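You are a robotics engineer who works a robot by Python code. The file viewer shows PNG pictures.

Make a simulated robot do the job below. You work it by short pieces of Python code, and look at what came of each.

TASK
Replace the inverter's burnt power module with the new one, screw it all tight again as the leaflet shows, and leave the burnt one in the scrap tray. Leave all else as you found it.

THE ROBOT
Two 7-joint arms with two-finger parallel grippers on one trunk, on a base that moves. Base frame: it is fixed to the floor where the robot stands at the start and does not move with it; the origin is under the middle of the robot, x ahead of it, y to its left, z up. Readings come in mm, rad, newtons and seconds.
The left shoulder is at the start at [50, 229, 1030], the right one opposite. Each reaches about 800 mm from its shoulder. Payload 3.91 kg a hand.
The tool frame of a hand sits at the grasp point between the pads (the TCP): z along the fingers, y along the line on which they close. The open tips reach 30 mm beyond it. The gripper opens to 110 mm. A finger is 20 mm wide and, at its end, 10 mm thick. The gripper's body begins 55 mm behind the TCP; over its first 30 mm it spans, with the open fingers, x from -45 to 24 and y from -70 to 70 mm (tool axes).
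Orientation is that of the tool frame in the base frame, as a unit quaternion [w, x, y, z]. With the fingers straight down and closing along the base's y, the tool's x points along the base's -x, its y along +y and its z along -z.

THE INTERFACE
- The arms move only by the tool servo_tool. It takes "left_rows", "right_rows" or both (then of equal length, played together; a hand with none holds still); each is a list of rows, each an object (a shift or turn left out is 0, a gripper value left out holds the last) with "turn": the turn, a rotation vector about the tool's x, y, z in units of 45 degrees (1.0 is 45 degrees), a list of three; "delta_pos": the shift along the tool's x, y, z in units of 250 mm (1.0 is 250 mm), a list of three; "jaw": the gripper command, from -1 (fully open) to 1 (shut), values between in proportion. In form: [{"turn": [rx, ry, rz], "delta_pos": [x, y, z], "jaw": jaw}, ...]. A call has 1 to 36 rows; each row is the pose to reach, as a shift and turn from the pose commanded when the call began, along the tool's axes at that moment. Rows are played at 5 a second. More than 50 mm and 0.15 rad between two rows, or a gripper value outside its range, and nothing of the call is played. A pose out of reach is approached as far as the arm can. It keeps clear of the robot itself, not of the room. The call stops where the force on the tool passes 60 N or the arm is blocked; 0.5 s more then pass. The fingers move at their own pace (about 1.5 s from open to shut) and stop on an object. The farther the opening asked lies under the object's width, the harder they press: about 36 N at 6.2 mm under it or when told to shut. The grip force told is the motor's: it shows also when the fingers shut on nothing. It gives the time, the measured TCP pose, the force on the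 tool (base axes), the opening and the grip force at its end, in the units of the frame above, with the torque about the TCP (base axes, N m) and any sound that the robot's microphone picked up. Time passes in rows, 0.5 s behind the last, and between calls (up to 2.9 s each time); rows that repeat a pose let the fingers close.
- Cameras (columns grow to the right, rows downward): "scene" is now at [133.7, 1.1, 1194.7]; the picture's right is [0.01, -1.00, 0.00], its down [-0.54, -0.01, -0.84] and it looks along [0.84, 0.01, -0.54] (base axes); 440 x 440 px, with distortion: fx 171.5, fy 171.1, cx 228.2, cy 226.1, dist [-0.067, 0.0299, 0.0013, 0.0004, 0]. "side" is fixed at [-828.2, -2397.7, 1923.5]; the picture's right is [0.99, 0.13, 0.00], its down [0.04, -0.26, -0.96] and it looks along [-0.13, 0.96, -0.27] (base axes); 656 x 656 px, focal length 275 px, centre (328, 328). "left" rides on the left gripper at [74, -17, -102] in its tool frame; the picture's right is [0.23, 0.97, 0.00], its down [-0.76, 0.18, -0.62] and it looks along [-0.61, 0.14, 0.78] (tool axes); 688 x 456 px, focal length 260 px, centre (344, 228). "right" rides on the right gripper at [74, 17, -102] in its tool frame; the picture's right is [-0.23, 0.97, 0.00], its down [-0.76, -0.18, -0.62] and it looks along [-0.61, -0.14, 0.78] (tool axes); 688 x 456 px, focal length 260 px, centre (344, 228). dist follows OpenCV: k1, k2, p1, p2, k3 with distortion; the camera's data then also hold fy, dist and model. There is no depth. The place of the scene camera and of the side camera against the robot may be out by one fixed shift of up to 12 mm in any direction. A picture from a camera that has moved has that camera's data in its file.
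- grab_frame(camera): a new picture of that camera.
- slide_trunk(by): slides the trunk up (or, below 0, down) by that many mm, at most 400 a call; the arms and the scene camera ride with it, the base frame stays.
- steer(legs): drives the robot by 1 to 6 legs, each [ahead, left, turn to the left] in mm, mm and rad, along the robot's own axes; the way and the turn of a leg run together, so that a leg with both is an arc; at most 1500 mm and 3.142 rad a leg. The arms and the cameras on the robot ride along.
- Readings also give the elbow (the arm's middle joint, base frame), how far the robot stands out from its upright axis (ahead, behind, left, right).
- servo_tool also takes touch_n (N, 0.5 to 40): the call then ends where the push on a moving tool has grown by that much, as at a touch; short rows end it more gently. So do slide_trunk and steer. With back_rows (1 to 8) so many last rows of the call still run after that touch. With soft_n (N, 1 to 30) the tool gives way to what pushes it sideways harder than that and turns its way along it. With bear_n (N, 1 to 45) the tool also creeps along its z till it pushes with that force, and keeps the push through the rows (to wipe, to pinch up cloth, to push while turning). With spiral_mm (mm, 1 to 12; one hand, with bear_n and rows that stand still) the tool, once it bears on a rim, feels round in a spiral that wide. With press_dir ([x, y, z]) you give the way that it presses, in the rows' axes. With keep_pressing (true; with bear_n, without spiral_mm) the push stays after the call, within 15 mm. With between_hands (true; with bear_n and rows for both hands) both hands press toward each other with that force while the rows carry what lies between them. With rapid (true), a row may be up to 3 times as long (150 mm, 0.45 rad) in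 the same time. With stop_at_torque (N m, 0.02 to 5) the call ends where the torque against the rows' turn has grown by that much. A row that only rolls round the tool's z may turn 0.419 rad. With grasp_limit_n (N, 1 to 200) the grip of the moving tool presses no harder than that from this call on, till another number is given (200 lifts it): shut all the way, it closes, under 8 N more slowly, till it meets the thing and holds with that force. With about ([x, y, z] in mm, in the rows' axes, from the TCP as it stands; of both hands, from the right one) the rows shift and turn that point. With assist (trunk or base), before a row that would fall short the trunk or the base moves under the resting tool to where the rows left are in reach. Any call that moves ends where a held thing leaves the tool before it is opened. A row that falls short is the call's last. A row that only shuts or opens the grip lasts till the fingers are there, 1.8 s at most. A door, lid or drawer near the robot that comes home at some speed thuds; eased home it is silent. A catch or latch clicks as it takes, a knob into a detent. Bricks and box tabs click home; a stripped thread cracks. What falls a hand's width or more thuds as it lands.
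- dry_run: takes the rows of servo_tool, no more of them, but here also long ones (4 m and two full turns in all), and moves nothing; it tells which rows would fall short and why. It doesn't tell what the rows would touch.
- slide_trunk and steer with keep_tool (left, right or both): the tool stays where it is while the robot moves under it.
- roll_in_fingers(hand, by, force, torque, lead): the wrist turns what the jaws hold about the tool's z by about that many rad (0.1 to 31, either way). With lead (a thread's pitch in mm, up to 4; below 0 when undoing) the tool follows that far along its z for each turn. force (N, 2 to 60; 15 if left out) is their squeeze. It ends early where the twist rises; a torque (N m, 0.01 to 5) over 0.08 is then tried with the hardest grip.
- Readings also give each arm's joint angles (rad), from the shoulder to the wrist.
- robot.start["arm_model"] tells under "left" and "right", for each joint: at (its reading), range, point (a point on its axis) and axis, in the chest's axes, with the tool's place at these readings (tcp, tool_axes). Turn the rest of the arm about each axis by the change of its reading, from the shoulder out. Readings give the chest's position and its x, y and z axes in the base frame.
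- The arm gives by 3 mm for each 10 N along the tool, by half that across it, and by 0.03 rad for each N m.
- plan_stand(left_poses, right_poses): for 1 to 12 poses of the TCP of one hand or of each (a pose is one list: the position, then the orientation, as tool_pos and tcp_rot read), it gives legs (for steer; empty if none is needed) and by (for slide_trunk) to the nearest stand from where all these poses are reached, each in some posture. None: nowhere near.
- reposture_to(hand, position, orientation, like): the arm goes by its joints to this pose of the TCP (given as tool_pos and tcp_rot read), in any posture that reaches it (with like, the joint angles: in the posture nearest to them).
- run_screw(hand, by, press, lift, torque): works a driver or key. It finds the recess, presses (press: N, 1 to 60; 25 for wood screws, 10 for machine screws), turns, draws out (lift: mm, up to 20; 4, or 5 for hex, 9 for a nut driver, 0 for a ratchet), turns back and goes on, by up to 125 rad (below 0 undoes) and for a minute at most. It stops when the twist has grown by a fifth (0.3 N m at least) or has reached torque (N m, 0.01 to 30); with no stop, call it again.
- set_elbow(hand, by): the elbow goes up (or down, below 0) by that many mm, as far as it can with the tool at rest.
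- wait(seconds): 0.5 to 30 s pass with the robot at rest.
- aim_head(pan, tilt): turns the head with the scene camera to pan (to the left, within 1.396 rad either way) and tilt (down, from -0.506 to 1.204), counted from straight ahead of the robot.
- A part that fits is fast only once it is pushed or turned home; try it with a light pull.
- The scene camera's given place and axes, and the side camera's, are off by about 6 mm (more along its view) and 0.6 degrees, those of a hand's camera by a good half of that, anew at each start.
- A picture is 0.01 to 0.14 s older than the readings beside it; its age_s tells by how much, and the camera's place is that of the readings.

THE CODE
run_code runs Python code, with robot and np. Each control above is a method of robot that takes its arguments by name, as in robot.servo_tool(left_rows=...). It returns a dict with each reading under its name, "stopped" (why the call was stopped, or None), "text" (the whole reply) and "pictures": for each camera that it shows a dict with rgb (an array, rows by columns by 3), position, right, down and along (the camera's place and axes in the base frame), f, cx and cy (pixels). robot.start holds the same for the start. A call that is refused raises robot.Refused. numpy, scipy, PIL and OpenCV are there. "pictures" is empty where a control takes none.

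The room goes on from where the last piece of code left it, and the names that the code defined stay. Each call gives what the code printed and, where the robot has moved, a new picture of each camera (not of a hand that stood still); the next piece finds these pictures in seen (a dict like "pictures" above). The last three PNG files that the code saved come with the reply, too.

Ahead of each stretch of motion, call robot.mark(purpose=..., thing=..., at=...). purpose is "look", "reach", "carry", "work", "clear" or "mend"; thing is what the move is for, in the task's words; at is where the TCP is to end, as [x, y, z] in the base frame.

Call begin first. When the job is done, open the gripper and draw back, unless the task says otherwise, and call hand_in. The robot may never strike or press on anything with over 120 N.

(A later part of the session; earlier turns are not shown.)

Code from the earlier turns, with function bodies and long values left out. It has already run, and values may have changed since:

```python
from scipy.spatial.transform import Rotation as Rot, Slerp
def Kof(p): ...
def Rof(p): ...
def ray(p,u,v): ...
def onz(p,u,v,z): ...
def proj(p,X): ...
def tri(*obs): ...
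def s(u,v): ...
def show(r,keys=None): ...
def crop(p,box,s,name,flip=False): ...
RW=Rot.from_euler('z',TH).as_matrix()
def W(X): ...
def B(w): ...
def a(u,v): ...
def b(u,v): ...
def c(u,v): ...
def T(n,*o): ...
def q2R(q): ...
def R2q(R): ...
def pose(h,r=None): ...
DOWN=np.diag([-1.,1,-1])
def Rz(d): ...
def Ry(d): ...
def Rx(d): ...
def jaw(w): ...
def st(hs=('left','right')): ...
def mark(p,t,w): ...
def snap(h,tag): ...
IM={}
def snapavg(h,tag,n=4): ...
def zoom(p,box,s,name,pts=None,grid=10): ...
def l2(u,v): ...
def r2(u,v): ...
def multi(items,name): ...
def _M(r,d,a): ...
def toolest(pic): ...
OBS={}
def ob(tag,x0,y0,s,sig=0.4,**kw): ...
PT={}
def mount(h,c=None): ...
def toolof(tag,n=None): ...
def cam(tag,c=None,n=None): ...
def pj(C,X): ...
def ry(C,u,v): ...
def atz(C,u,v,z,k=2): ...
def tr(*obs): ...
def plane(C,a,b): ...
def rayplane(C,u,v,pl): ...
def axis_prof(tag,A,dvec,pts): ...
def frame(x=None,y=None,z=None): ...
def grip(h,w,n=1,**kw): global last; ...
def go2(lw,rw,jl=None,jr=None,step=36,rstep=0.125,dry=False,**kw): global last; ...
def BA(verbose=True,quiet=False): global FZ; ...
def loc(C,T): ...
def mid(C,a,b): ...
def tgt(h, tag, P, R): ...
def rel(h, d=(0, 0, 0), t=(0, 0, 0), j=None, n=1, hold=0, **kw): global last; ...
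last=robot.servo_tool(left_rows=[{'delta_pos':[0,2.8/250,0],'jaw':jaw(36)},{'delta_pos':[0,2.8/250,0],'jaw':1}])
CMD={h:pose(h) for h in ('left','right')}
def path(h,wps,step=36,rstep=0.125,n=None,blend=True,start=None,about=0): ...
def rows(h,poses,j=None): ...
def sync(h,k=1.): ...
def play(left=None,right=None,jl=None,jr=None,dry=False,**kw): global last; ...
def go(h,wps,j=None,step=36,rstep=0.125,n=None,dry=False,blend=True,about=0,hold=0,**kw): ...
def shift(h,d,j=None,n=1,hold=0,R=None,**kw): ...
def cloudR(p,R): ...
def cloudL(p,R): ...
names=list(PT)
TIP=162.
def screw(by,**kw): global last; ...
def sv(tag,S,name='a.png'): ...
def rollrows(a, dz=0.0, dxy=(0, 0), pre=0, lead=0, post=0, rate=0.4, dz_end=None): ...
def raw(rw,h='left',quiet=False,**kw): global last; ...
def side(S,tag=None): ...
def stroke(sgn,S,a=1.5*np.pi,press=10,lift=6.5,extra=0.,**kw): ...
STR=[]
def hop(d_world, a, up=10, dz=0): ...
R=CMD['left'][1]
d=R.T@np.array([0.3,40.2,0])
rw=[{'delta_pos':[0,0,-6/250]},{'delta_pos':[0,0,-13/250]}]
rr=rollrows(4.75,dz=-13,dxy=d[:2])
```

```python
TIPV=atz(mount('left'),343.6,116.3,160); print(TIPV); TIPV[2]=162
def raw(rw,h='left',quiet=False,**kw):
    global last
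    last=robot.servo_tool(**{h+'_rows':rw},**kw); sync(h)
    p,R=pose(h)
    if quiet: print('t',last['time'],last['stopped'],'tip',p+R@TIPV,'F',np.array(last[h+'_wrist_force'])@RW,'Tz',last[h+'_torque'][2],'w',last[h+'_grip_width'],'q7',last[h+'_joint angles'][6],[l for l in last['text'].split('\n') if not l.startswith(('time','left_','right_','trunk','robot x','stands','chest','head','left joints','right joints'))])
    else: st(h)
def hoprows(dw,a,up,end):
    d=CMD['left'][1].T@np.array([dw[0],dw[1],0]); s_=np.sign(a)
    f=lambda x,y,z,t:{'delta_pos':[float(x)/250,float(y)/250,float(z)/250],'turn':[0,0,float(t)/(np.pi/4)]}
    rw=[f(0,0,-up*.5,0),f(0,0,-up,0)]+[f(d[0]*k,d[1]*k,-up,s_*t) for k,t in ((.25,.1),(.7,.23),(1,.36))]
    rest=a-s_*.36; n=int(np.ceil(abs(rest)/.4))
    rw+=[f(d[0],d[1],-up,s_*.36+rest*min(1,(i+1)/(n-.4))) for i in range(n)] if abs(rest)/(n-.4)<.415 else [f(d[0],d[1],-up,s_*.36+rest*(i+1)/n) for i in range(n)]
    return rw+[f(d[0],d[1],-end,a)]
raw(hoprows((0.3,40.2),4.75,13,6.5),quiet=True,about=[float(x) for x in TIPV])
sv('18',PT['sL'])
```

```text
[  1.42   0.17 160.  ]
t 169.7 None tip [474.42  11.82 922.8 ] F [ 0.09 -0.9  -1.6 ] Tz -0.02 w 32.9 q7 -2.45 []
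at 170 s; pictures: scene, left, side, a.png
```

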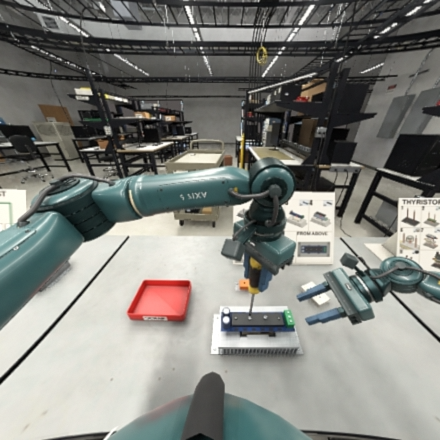

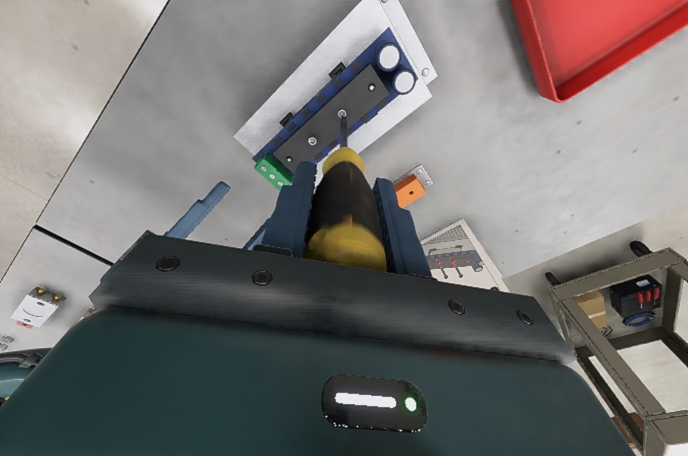

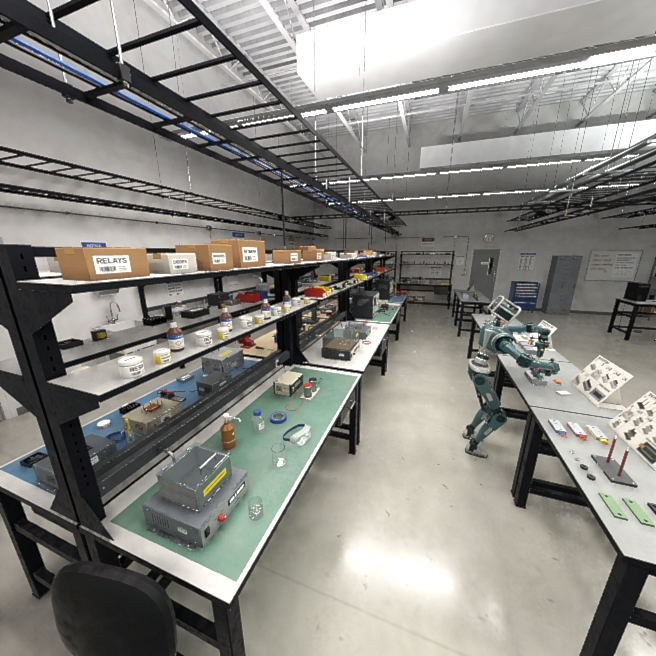

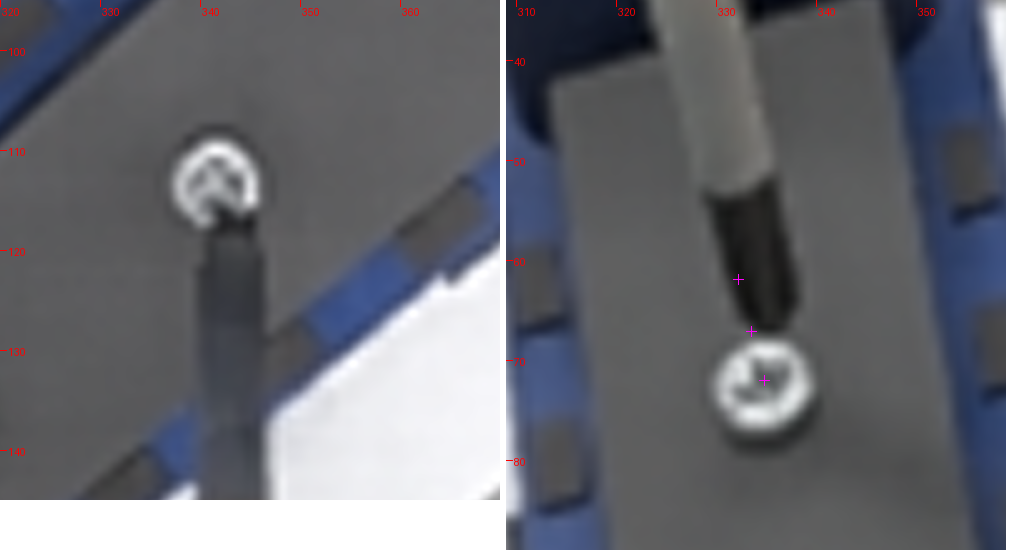

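```python
AB=dict(about=[float(x) for x in TIPV])
o=atz(mount('left'),341.6,113.4,167)-TIPV; print(o,CMD['left'][1]@o)
mark('work','left screw',PT['sL']+[0,0,TIP-2])
dp=[float(o[0])/250,float(o[1])/250,0]
raw([{'delta_pos':[dp[0],dp[1],1.5/250]}],quiet=True)
snapavg('left','l19')
rw=[{'delta_pos':[0,0,0]}]*3+[{'turn':[0,0,-0.15*(i+1)/(np.pi/4)]} for i in range(13)]
pic=IM['l19']['rgb'].astype(float).mean(2); zoom(IM['l19'],(320,95,370,145),10,'a.png',pts=pj(mount('left'),[TIPV+[0,0,3.5]]))
```

```text
[ 0.33 -2.1   5.  ] [-1.86 -0.98 -5.01]
t 170.3 None tip [472.23  11.05 919.3 ] F [-0.21 -0.45 -0.8 ] Tz 0.03 w 32.9 q7 -2.442 []
at 170 s; pictures: scene, side, a.png
```

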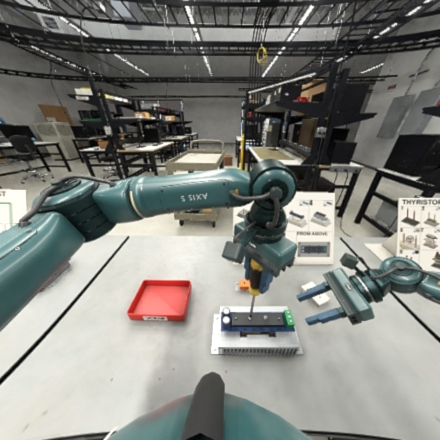

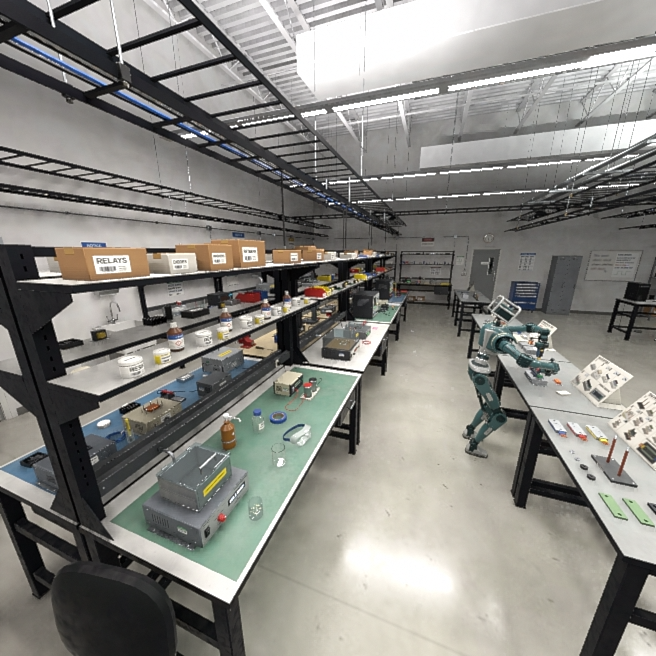

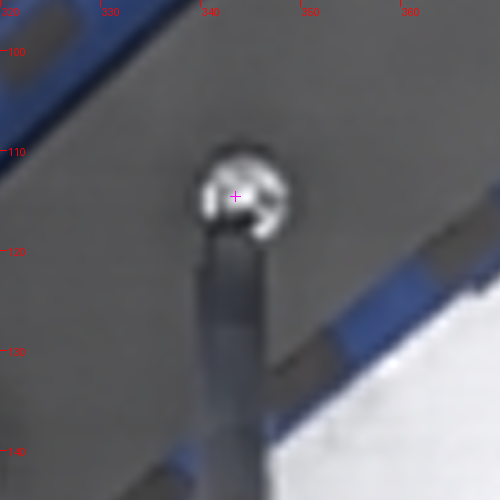

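```python
dp=[0,0.6/250,0]
rw=[{'delta_pos':dp}]*3+[{'delta_pos':dp,'turn':[0,0,-0.15*(i+1)/(np.pi/4)]} for i in range(13)]
raw(rw,quiet=True,bear_n=15,stop_at_torque=0.25,**AB)
sv('20',PT['sL'])
```

```text
t 173.9 None tip [471.31  12.46 915.9 ] F [-0.95  2.05 14.7 ] Tz 0.0 w 32.9 q7 -0.522 []
at 174 s; pictures: scene, left, side, a.png
```

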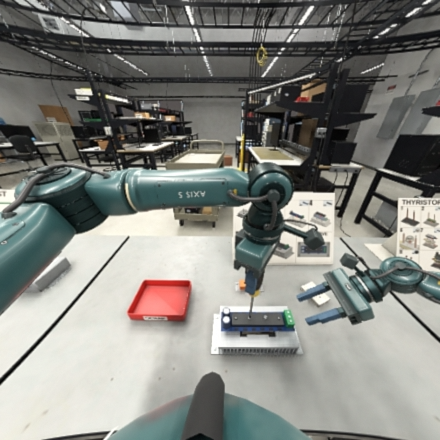

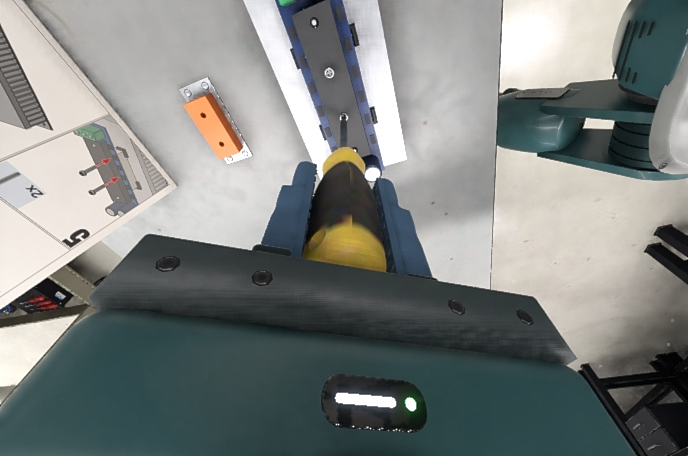

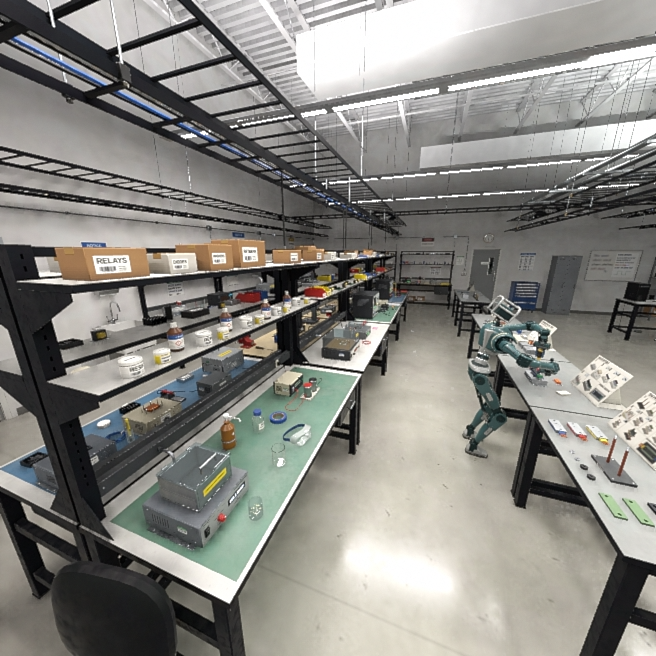

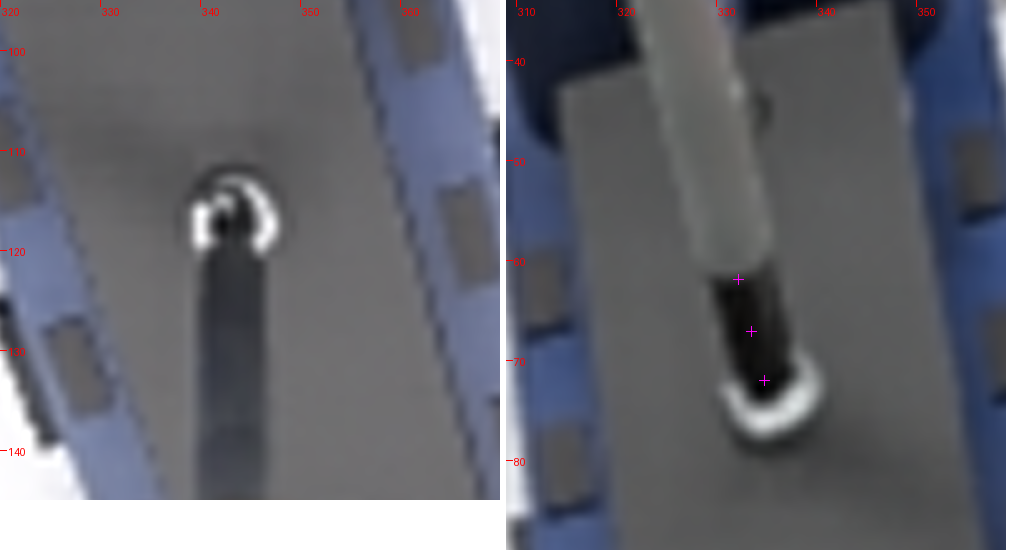

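```python
STR=[]; side(PT['sL'])
raw(rollrows(-3.1),quiet=True,bear_n=10,stop_at_torque=0.6,**AB); side(PT['sL'])
def stroke(sgn,S,a=1.5*np.pi,press=10,lift=9,extra=0.,**kw):
    back=rollrows(-sgn*a,dz=-lift,pre=2); back.append(dict(back[-1],delta_pos=[0,0,-(lift-2)/250]))
    raw(back,quiet=True,**AB)
    raw([{'delta_pos':[0,0,0]}]*2+rollrows(sgn*(a+extra)),quiet=True,bear_n=press,**AB,**kw); side(S)
    return last['stopped']
if not last['stopped']:
    for i in range(3):
        if stroke(-1,PT['sL'],stop_at_torque=0.5): break
multi(STR,'a.png')
```

```text
t 176.3 None tip [471.52  10.69 916.11] F [-1.15  2.51  7.8 ] Tz -0.04 w 32.9 q7 2.519 []
t 180.0 None tip [472.75  10.9  918.3 ] F [ 0.23  0.36 -1.1 ] Tz 0.0 w 32.9 q7 -2.101 []
t 183.8 None tip [472.24  12.76 916.92] F [-0.8   0.85 11.6 ] Tz 0.02 w 32.9 q7 2.557 []
t 187.4 None tip [473.08  10.23 918.61] F [0.08 1.04 0.9 ] Tz -0.04 w 32.9 q7 -2.112 []
t 191.0 None tip [471.2   10.95 916.22] F [-0.82  2.38 10.5 ] Tz 0.02 w 32.9 q7 2.527 []
t 194.7 None tip [472.83  11.5  917.61] F [ 0.22  0.87 -0.2 ] Tz 0.02 w 32.9 q7 -2.1 []
t 198.4 None tip [470.35  11.21 917.61] F [-0.28  1.78 10.9 ] Tz 0.0 w 32.9 q7 2.553 []
at 198 s; pictures: scene, left, side, a.png
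```

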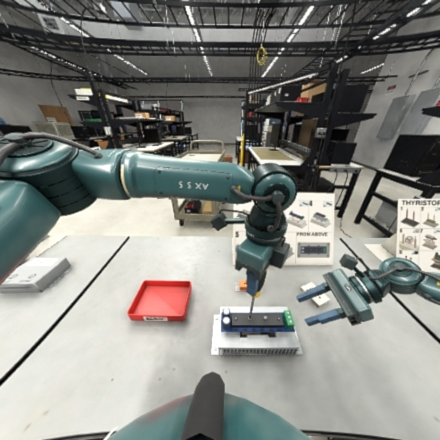

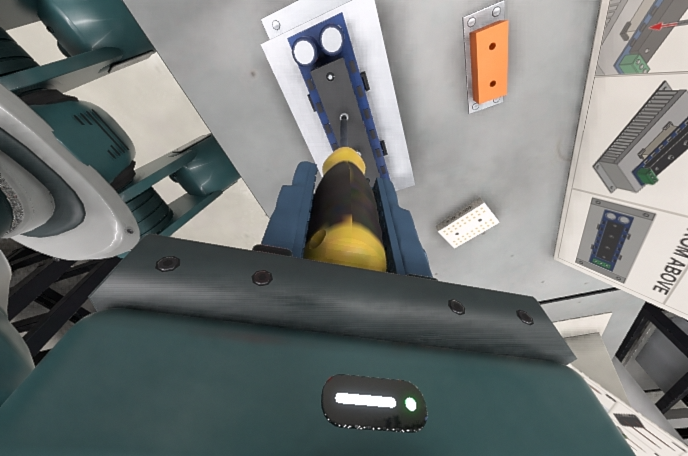

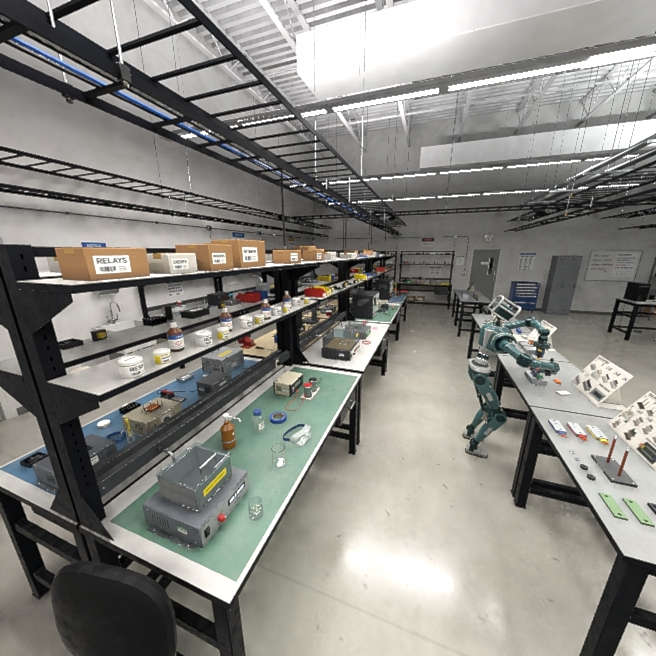

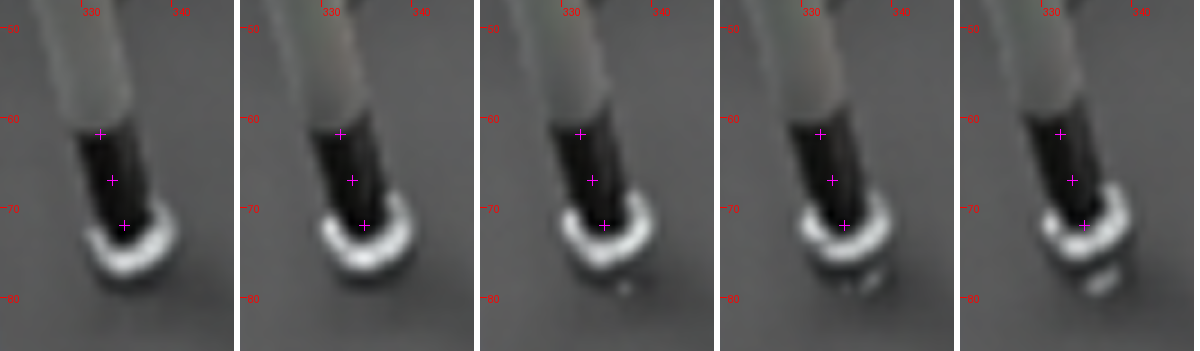

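```python
STR=STR[-1:]
def stroke(sgn,S,a=1.5*np.pi,press=10,lift=9,extra=0.,**kw):
    raw(rollrows(-sgn*a,dz=-lift,pre=2),quiet=True,**AB)
    raw([{'delta_pos':[0,0,0]}]*2+rollrows(sgn*(a+extra)),quiet=True,bear_n=press,**AB,**kw); side(S)
    return last['stopped']
for i in range(2):
    if stroke(-1,PT['sL'],stop_at_torque=0.3): break
side(PT['sR'])
multi(STR,'a.png'); st()
```

```text
t 201.7 None tip [472.15  10.62 920.91] F [ 0.24  0.77 -0.6 ] Tz 0.01 w 32.9 q7 -2.107 []
t 205.4 None tip [471.    11.8  918.02] F [-0.95  2.05  9.8 ] Tz -0.04 w 32.9 q7 2.534 []
t 208.9 None tip [472.58   9.43 921.5 ] F [-0.23 -0.36 -0.1 ] Tz 0.0 w 32.9 q7 -2.101 []
t 212.6 None tip [470.92  11.41 919.31] F [-1.08  1.2   9.6 ] Tz -0.03 w 32.9 q7 2.562 []
t 212.6 stopped None
left [ 470.53    9.52 1081.3 ] z [-0.003, 0.005, -1.0] y [0.831, -0.556, -0.006] F [-1.08  1.2   9.6 ] T [ 0.17  0.14 -0.03] w 32.9 35.6 q [1.897, 0.065, -1.623, 1.66, -1.246, 1.518, 2.562]
right [ 472.59 -140.71  970.5 ] z [0.002, 0.82, -0.572] y [1.0, 0.0, 0.005] F [-0.36 -0.69 -0.4 ] T [-0.02 -0.02 -0.01] w 51.6 0.0 q [1.22, 1.4, -1.539, 2.007, -0.766, 0.913, -1.429]
  > left joints allow a turn about the tool's z of: [5.585, -1.047]
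at 213 s; pictures: scene, side, a.png
```

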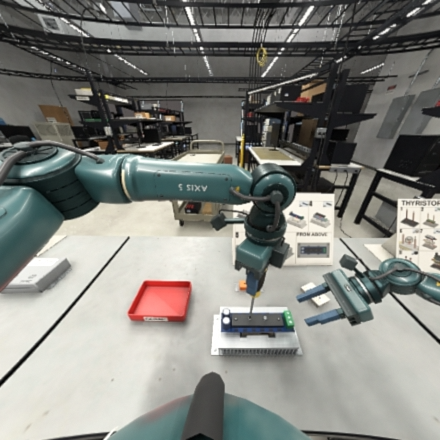

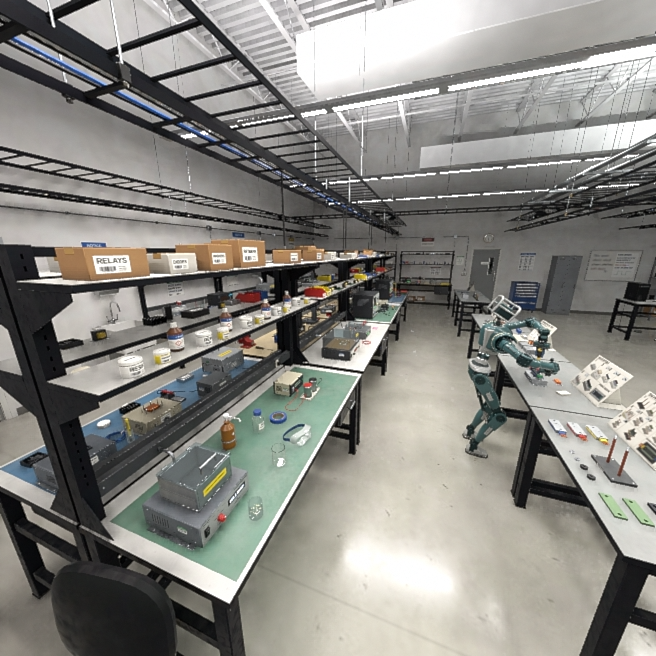

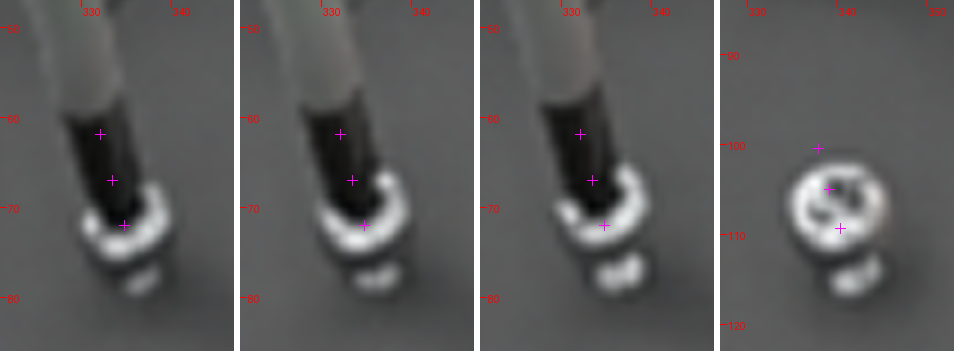

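```python
sync('right')
p0,R0=CMD['left']
zp=np.array([0.15,-0.45,-0.88]);zp/=np.linalg.norm(zp)
ax=np.cross(R0[:,2],zp); Rpark=Rot.from_rotvec(ax/np.linalg.norm(ax)*np.arcsin(np.linalg.norm(ax))).as_matrix()@R0
for roll in (0,-15,20,40):
    Rk=Rpark@Rz(roll); Pk=np.array([385,260,1090.]); t,Rm=mount('left')
    print(roll,pj((Pk+Rk@t,Rk@Rm),[PT['sR'],PT['sL'],PT['hL'],PT['hR']]).round().tolist(),Pk+Rk@t)
```

```text
0 [[406.0, 185.0], [404.0, 171.0], [482.0, 106.0], [478.0, 122.0]] [ 397.41  370.11 1154.73]
-15 [[380.0, 196.0], [382.0, 183.0], [462.0, 141.0], [455.0, 155.0]] [ 378.91  373.3  1149.94]
20 [[437.0, 159.0], [430.0, 147.0], [499.0, 47.0], [501.0, 66.0]] [ 418.9   359.25 1163.94]
40 [[463.0, 122.0], [450.0, 112.0], [499.0, -25.0], [508.0, -6.0]] [ 434.4   342.11 1175.35]
at 213 s; pictures: none, as the robot has not moved
```

```python
Rk=Rpark@Rz(22); Pk=np.array([385,260,1090.]); Rg=Rz(-90)@DOWN
lp=path('left',[(p0+[0,0,50],R0),(Pk,Rk)],step=32)
sRp=PT['sR'].copy()
rp=[CMD['right']]*4+path('right',[(np.array([472,-100,1000.]),Rx(25)@Rg),(np.array([sRp[0],sRp[1],972]),Rg)])
n=max(len(lp),len(rp));lp+=[lp[-1]]*(n-len(lp));rp+=[rp[-1]]*(n-len(rp))
print([np.linalg.norm(cloudL(*a_)[:,None]-cloudR(*b_)[None],axis=2).min().round() for a_,b_ in zip(lp,rp)])
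play(lp,rp,jr=24,dry=True)
mark('reach','right screw',[sRp[0],sRp[1],945])
play(lp,rp,jr=24)
snapavg('left','l21');snapavg('right','r21')
zoom(IM['r21'],(240,0,460,270),4,'a.png',grid=20,pts=pj(cam('r21'),[PT[n] for n in names]))
zoom(IM['l21'],(380,20,540,220),6,'b.png',grid=20,pts=pj(cam('l21'),[PT[n] for n in names]))
```

```text
[np.float64(126.0), np.float64(129.0), np.float64(143.0), np.float64(163.0), np.float64(181.0), np.float64(196.0), np.float64(211.0), np.float64(226.0), np.float64(242.0), np.float64(252.0), np.float64(253.0), np.float64(238.0), np.float64(214.0), np.float64(203.0)]
14 left hand would fall short: row 10, 11, 12, 13, 14 (row 10: joint 4 at its end (1 is at the shoulder); short by 11.0 mm and 0.017 rad; the last pose is in reach with the trunk moved by -50.0 mm; with assist the robot looks for a place from which the rows are in reach)
t 215.0 stopped None
left [ 399.    218.75 1089.5 ] z [0.144, -0.38, -0.914] y [0.589, -0.709, 0.388] F [ 0.36 -0.23 -0.7 ] T [ 0.05 -0.01  0.03] w 32.9 36.2 q [1.782, 1.129, -1.41, 2.515, -1.318, 1.293, 2.091]
right [472.03 -87.74 995.7 ] z [0.0, 0.343, -0.939] y [1.0, 0.006, 0.002] F [0.21 0.45 0.  ] T [ 0.02 -0.01  0.03] w 23.4 0.0 q [1.518, 1.079, -1.543, 2.203, -1.445, 1.257, -0.478]
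  > left hand out of reach, approached as far as the arm can: row 10 (row 10: joint 4 at its end (1 is at the shoulder); short by 11.0 mm and 0.017 rad)
  > left joints allow a turn about the tool's z of: [5.061, -0.873]
  > right joints allow a turn about the tool's z of: [3.491, -2.443]
  err left [ 14.   -41.25  -0.5 ] [67.44 37.33 65.57]
  err right [ -0.09 -59.33  23.7 ] [350.42  -1.32   6.17]
at 215 s; pictures: scene, right, left, side, a.png, b.png
```

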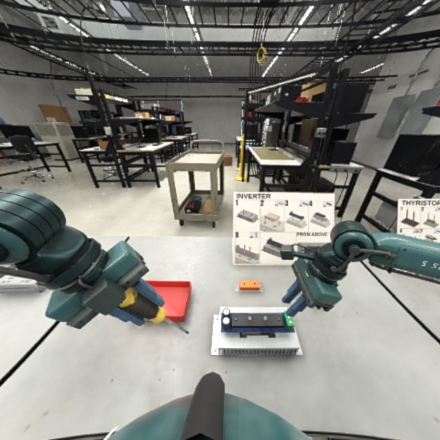

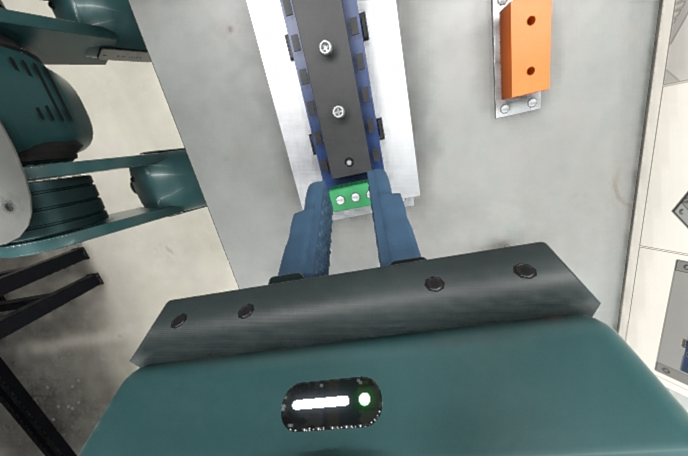

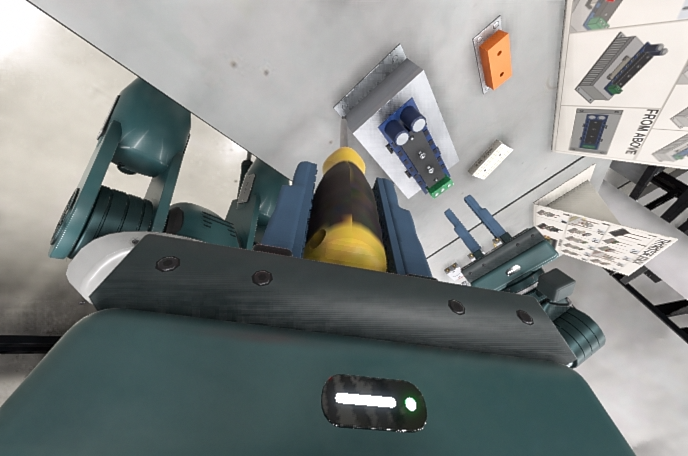

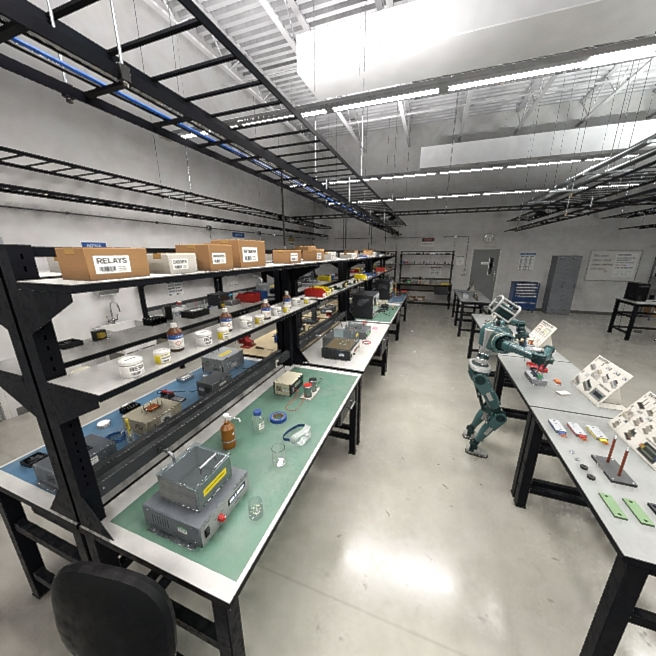

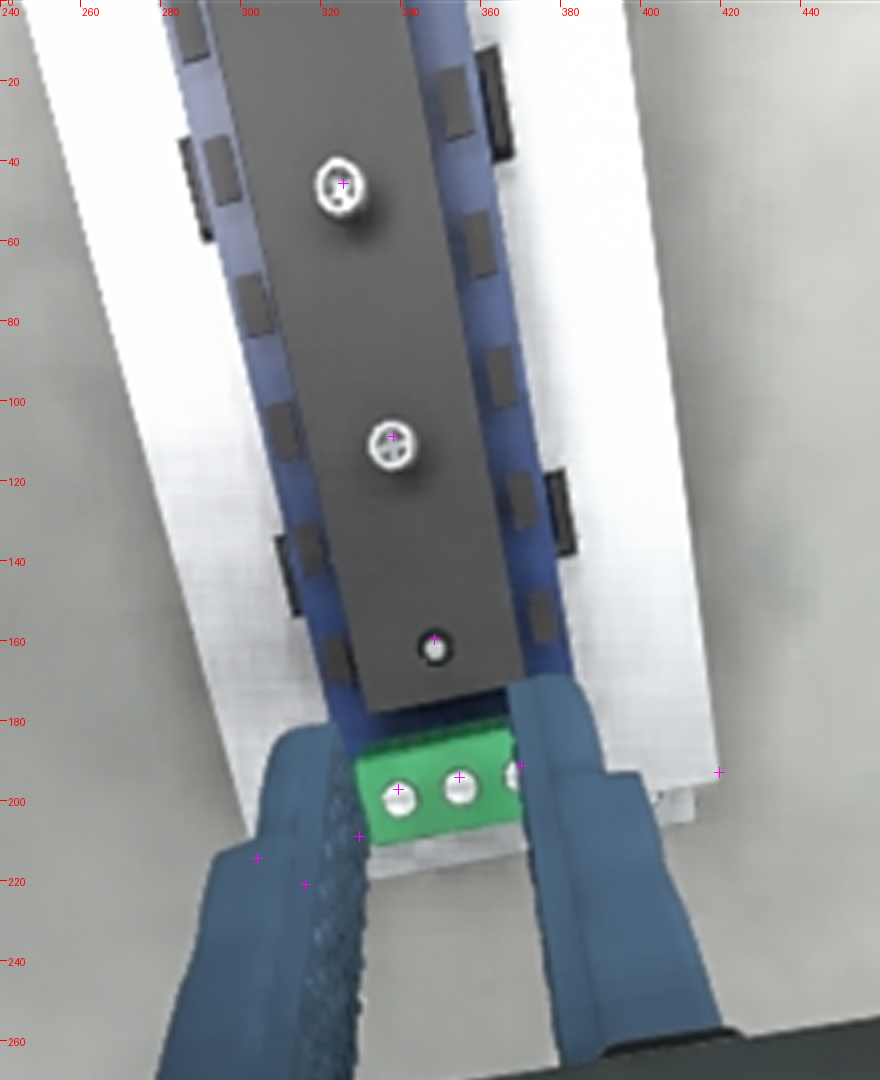

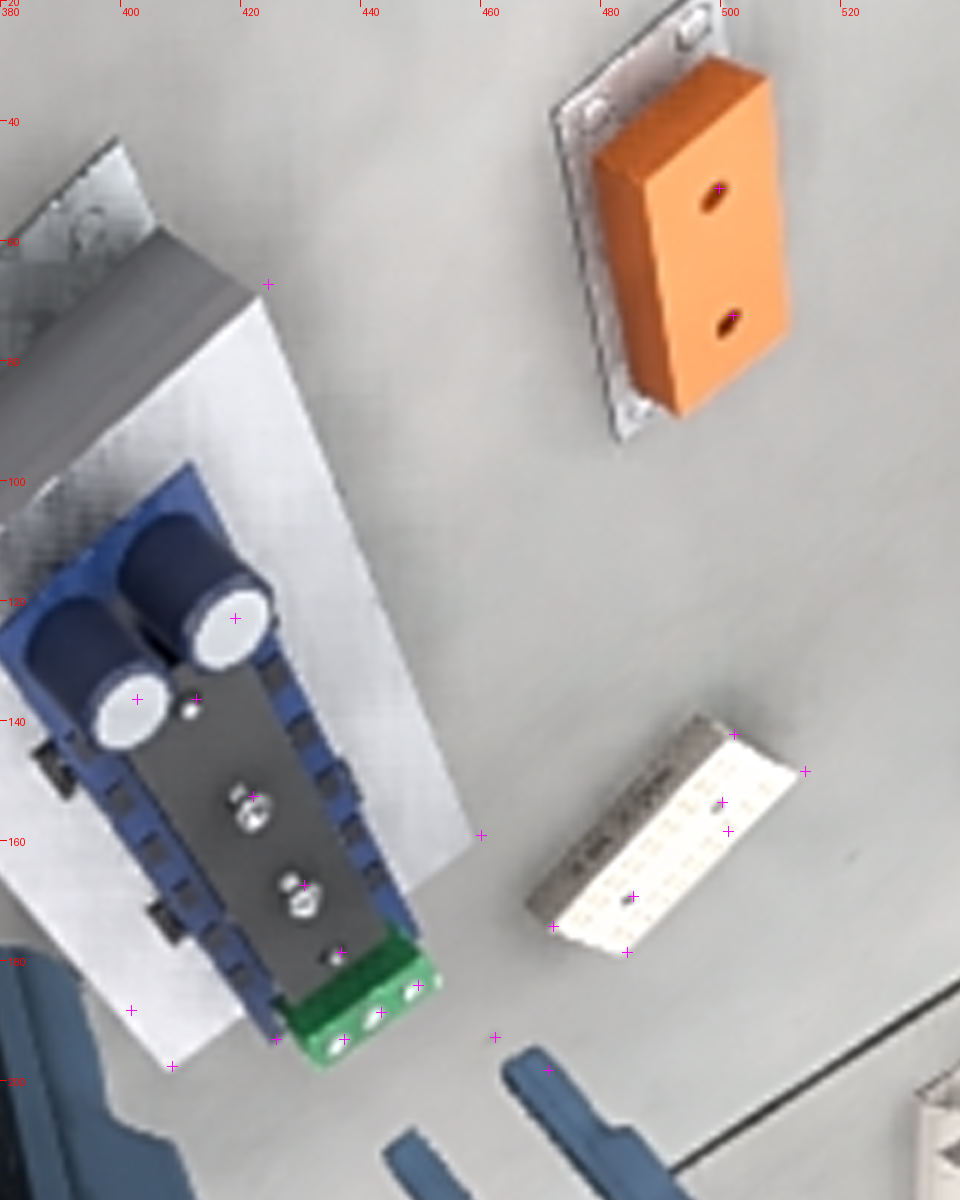

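```python
def ok(left=None,right=None):
    d={h:list(v) for h,v in (('left',left),('right',right)) if v is not None}; n=max(len(v) for v in d.values())
    t=robot.dry_run(**{h+'_rows':rows(h,v+[v[-1]]*(n-len(v))) for h,v in d.items()})['text']
    if 'every row' not in t: raise RuntimeError(t)
_play=play
def play(left=None,right=None,**kw):
    if not kw.get('dry'): ok(left,right)
    _play(left,right,**kw)
go('right',[(np.array([472.1,-40,975]),Rg),(np.array([472.1,-28.4,962]),Rg)],step=28)
snapavg('right','r22');snapavg('left','l22')
zoom(IM['r22'],(260,40,440,260),5,'a.png',grid=20,pts=pj(cam('r22'),[PT[n] for n in names]))
zoom(IM['l22'],(390,110,490,220),8,'b.png',grid=20)
```

```text
t 216.6 stopped None
right [471.54 -27.5  961.5 ] z [-0.003, -0.0, -1.0] y [1.0, -0.003, -0.003] F [0.01 0.92 0.2 ] T [-0.   -0.03 -0.01] w 23.4 0.0 q [1.574, 0.654, -1.686, 2.11, -1.625, 1.471, -0.112]
  > right joints allow a turn about the tool's z of: [3.142, -2.793]
  err right [-0.56  0.9  -0.5 ] [-0.3   2.81 -3.38]
at 217 s; pictures: scene, right, side, a.png, b.png
```

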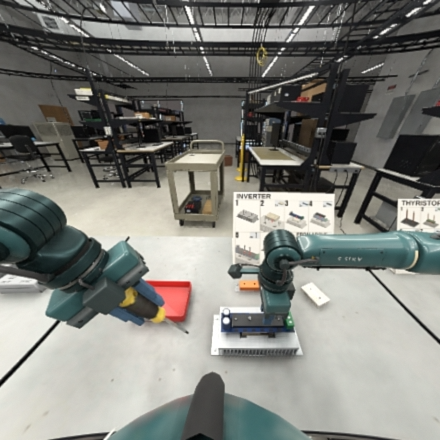

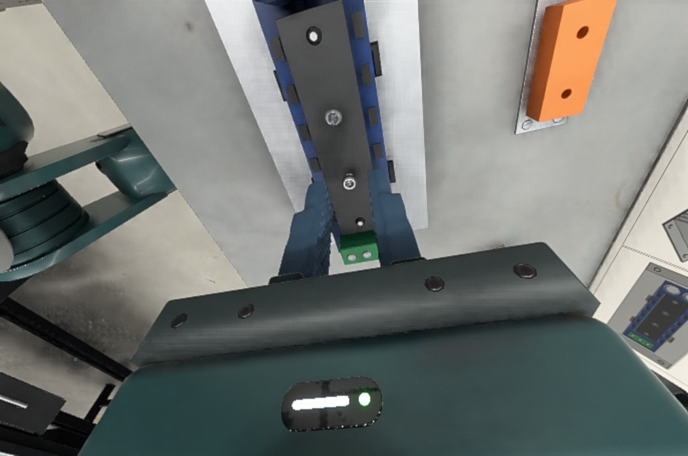

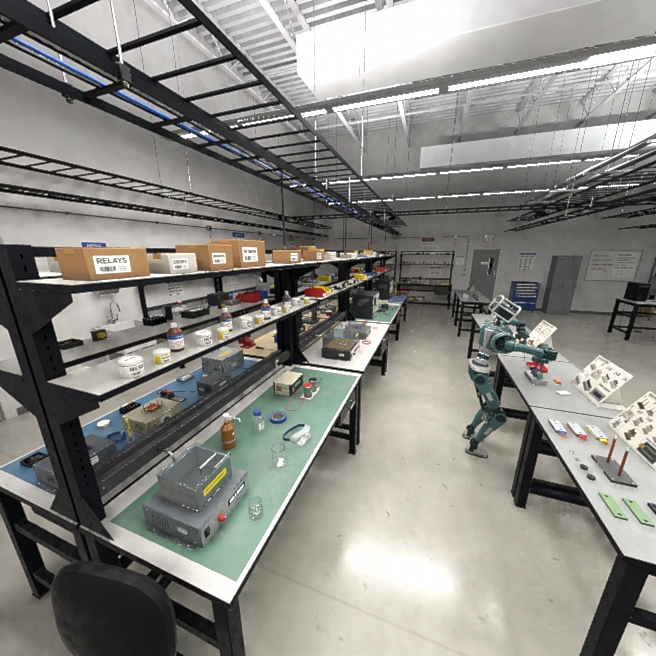

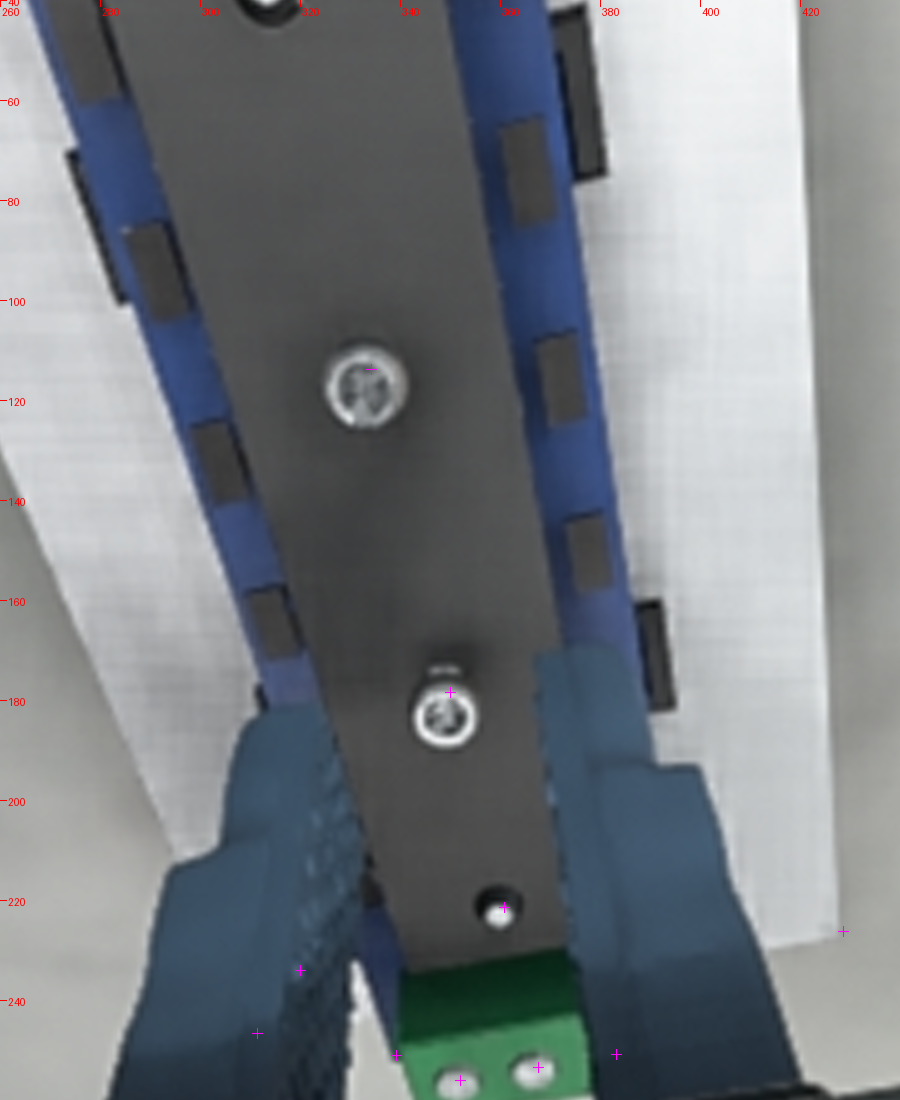

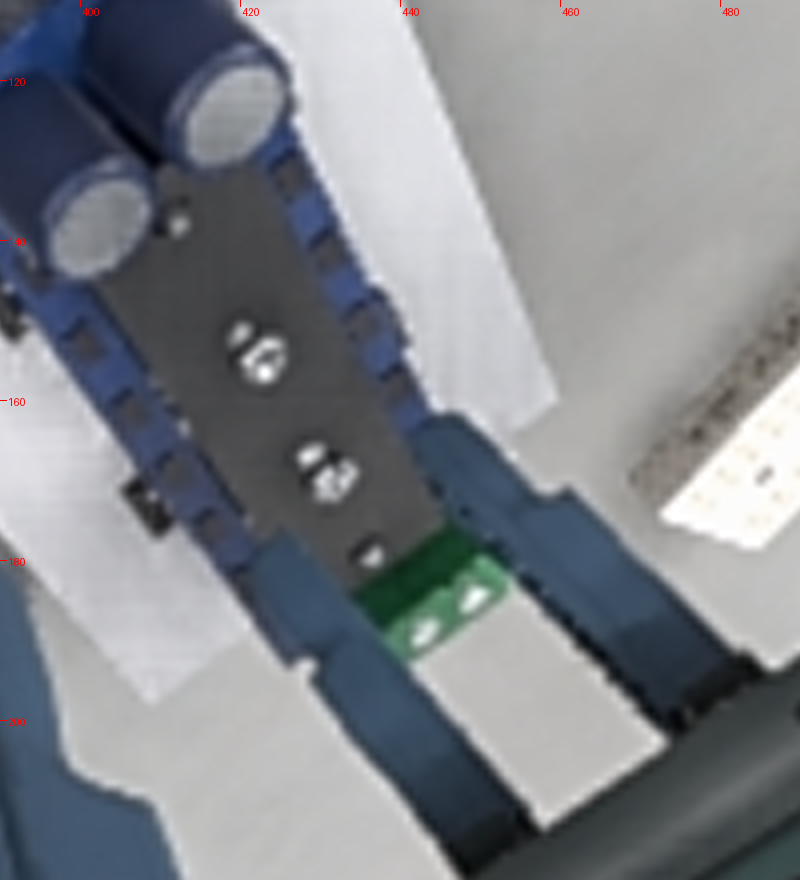

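```python
ob('r21',240,0,4,sR2=(393,445),sL2=(340,186),pinR=(435,649),g1=(399,798),g2=(460,787),kFR=(367,713),tBR=(719,781))
ob('r21',0,0,1,hL=(531,21),hR=(531,71.5),sig=.7)
ob('r22',260,40,5,sR2=(445,717),sL2=(366,390),pinR=(498,914),g2=(457,1083),g3=(533,1071),tBR=(839,939))
ob('r22',0,0,1,hL=(582,32.5),hR=(566.5,93.5),pinL=(313.3,36.5),sig=.7)
ob('l21',380,20,6,hL=(713,197),hR=(728,323),tBL=(261,295),tBR=(475,844),tFR=(169,1073),cap1=(131,710),cap2=(231,629),pinL=(190,710),pinR=(335,959),g1=(336,1046),g2=(375,1017),g3=(413,991),sL2=(253,811),sR2=(304,899),mh1=(627,900),mh2=(717,808),pBL=(191,461))
IM['r10b']=IM['tmp']
BA(['sR','sL','sR2','sL2','pinR','pinL','kFR','hL','hR','tFR','sp1'],quiet=['r21','r22','l21'])
p,R=toolof('r22'); print(p,R.T@(PT['sR2']-p))
for s_,px in ((-1,(390+282/8,110+528/8)),(1,(390+410/8,110+420/8))):
    print(px,[pj(cam('l21'),p+R@np.array([9.4,s_*11.7,z])).round(1) for z in (27,30)])
```

```text
left [-1.67  0.08 -2.29] [-0.35 -1.29 -4.71] sd [0.26 0.24 0.65] [1.06 1.2  1.24]
right [ 2.89 -2.53 -3.64] [-0.5   2.16 -0.43] sd [0.3  0.28 0.66] [1.31 1.49 1.33]
finger [ 9.45 28.42] rms 0.55
l21 rms 0.20 [ 1.14  0.08 -0.16] [-0.17 -0.17  0.73] []
r1 rms 0.39 [ 0.05 -0.54  0.81] [-0.62 -0.53 -0.53] [('cap2', [0.5, 1.1])]
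r21 rms 0.28 [-0.06  1.25 -0.58] [0.39 0.25 0.16] []
r22 rms 4.93 [ 0.87  0.56 -0.68] [ 0.05 -0.21  0.77] [('g2', [14.5, -0.8]), ('g3', [14.9, -0.9])]
sR [471.68 -28.46 918.26]
sL [471.76  11.33 918.05]
sR2 [471.89 -28.65 921.07]
sL2 [472.02  11.42 921.11]
pinR [471.68 -64.58 916.81]
pinL [471.8   47.27 916.83]
kFR [456.11 -74.04 914.16]
hL [631.41   9.16 861.25]
hR [631.52 -26.76 861.26]
tFR [ 417.04 -107.96  884.2 ]
sp1 [ 531.99 -346.01  839.79]
[471.96 -27.11 960.3 ] [-1.58  0.02 39.23]
(425.25, 176.0) [array([426.5, 176.3]), array([425.4, 175. ])]
(441.25, 162.5) [array([440.3, 165.8]), array([439.1, 164.6])]
at 217 s; pictures: none, as the robot has not moved
```

```python
OBS['r22','g1']=OBS.pop(('r22','g2'));OBS['r22','g2']=OBS.pop(('r22','g3'))
shift('right',[0,-1.3,-14.8],n=3,j=16)
snapavg('right','r23')
zoom(IM['r23'],(310,150,400,240),10,'a.png',pts=pj(mount('right'),[[0,0,24.3]]))
```

```text
t 217.5 stopped None
right [470.89 -26.82 947.4 ] z [-0.003, -0.0, -1.0] y [1.0, -0.003, -0.003] F [ 1.38 -0.22  1.3 ] T [-0.01 -0.01  0.01] w 15.5 0.1 q [1.545, 0.651, -1.707, 2.103, -1.665, 1.449, -0.11]
  > right joints allow a turn about the tool's z of: [3.142, -2.793]
  err right [-1.21  2.88  0.2 ] [-0.3   2.81 -3.38]
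at 218 s; pictures: scene, right, side, a.png
```

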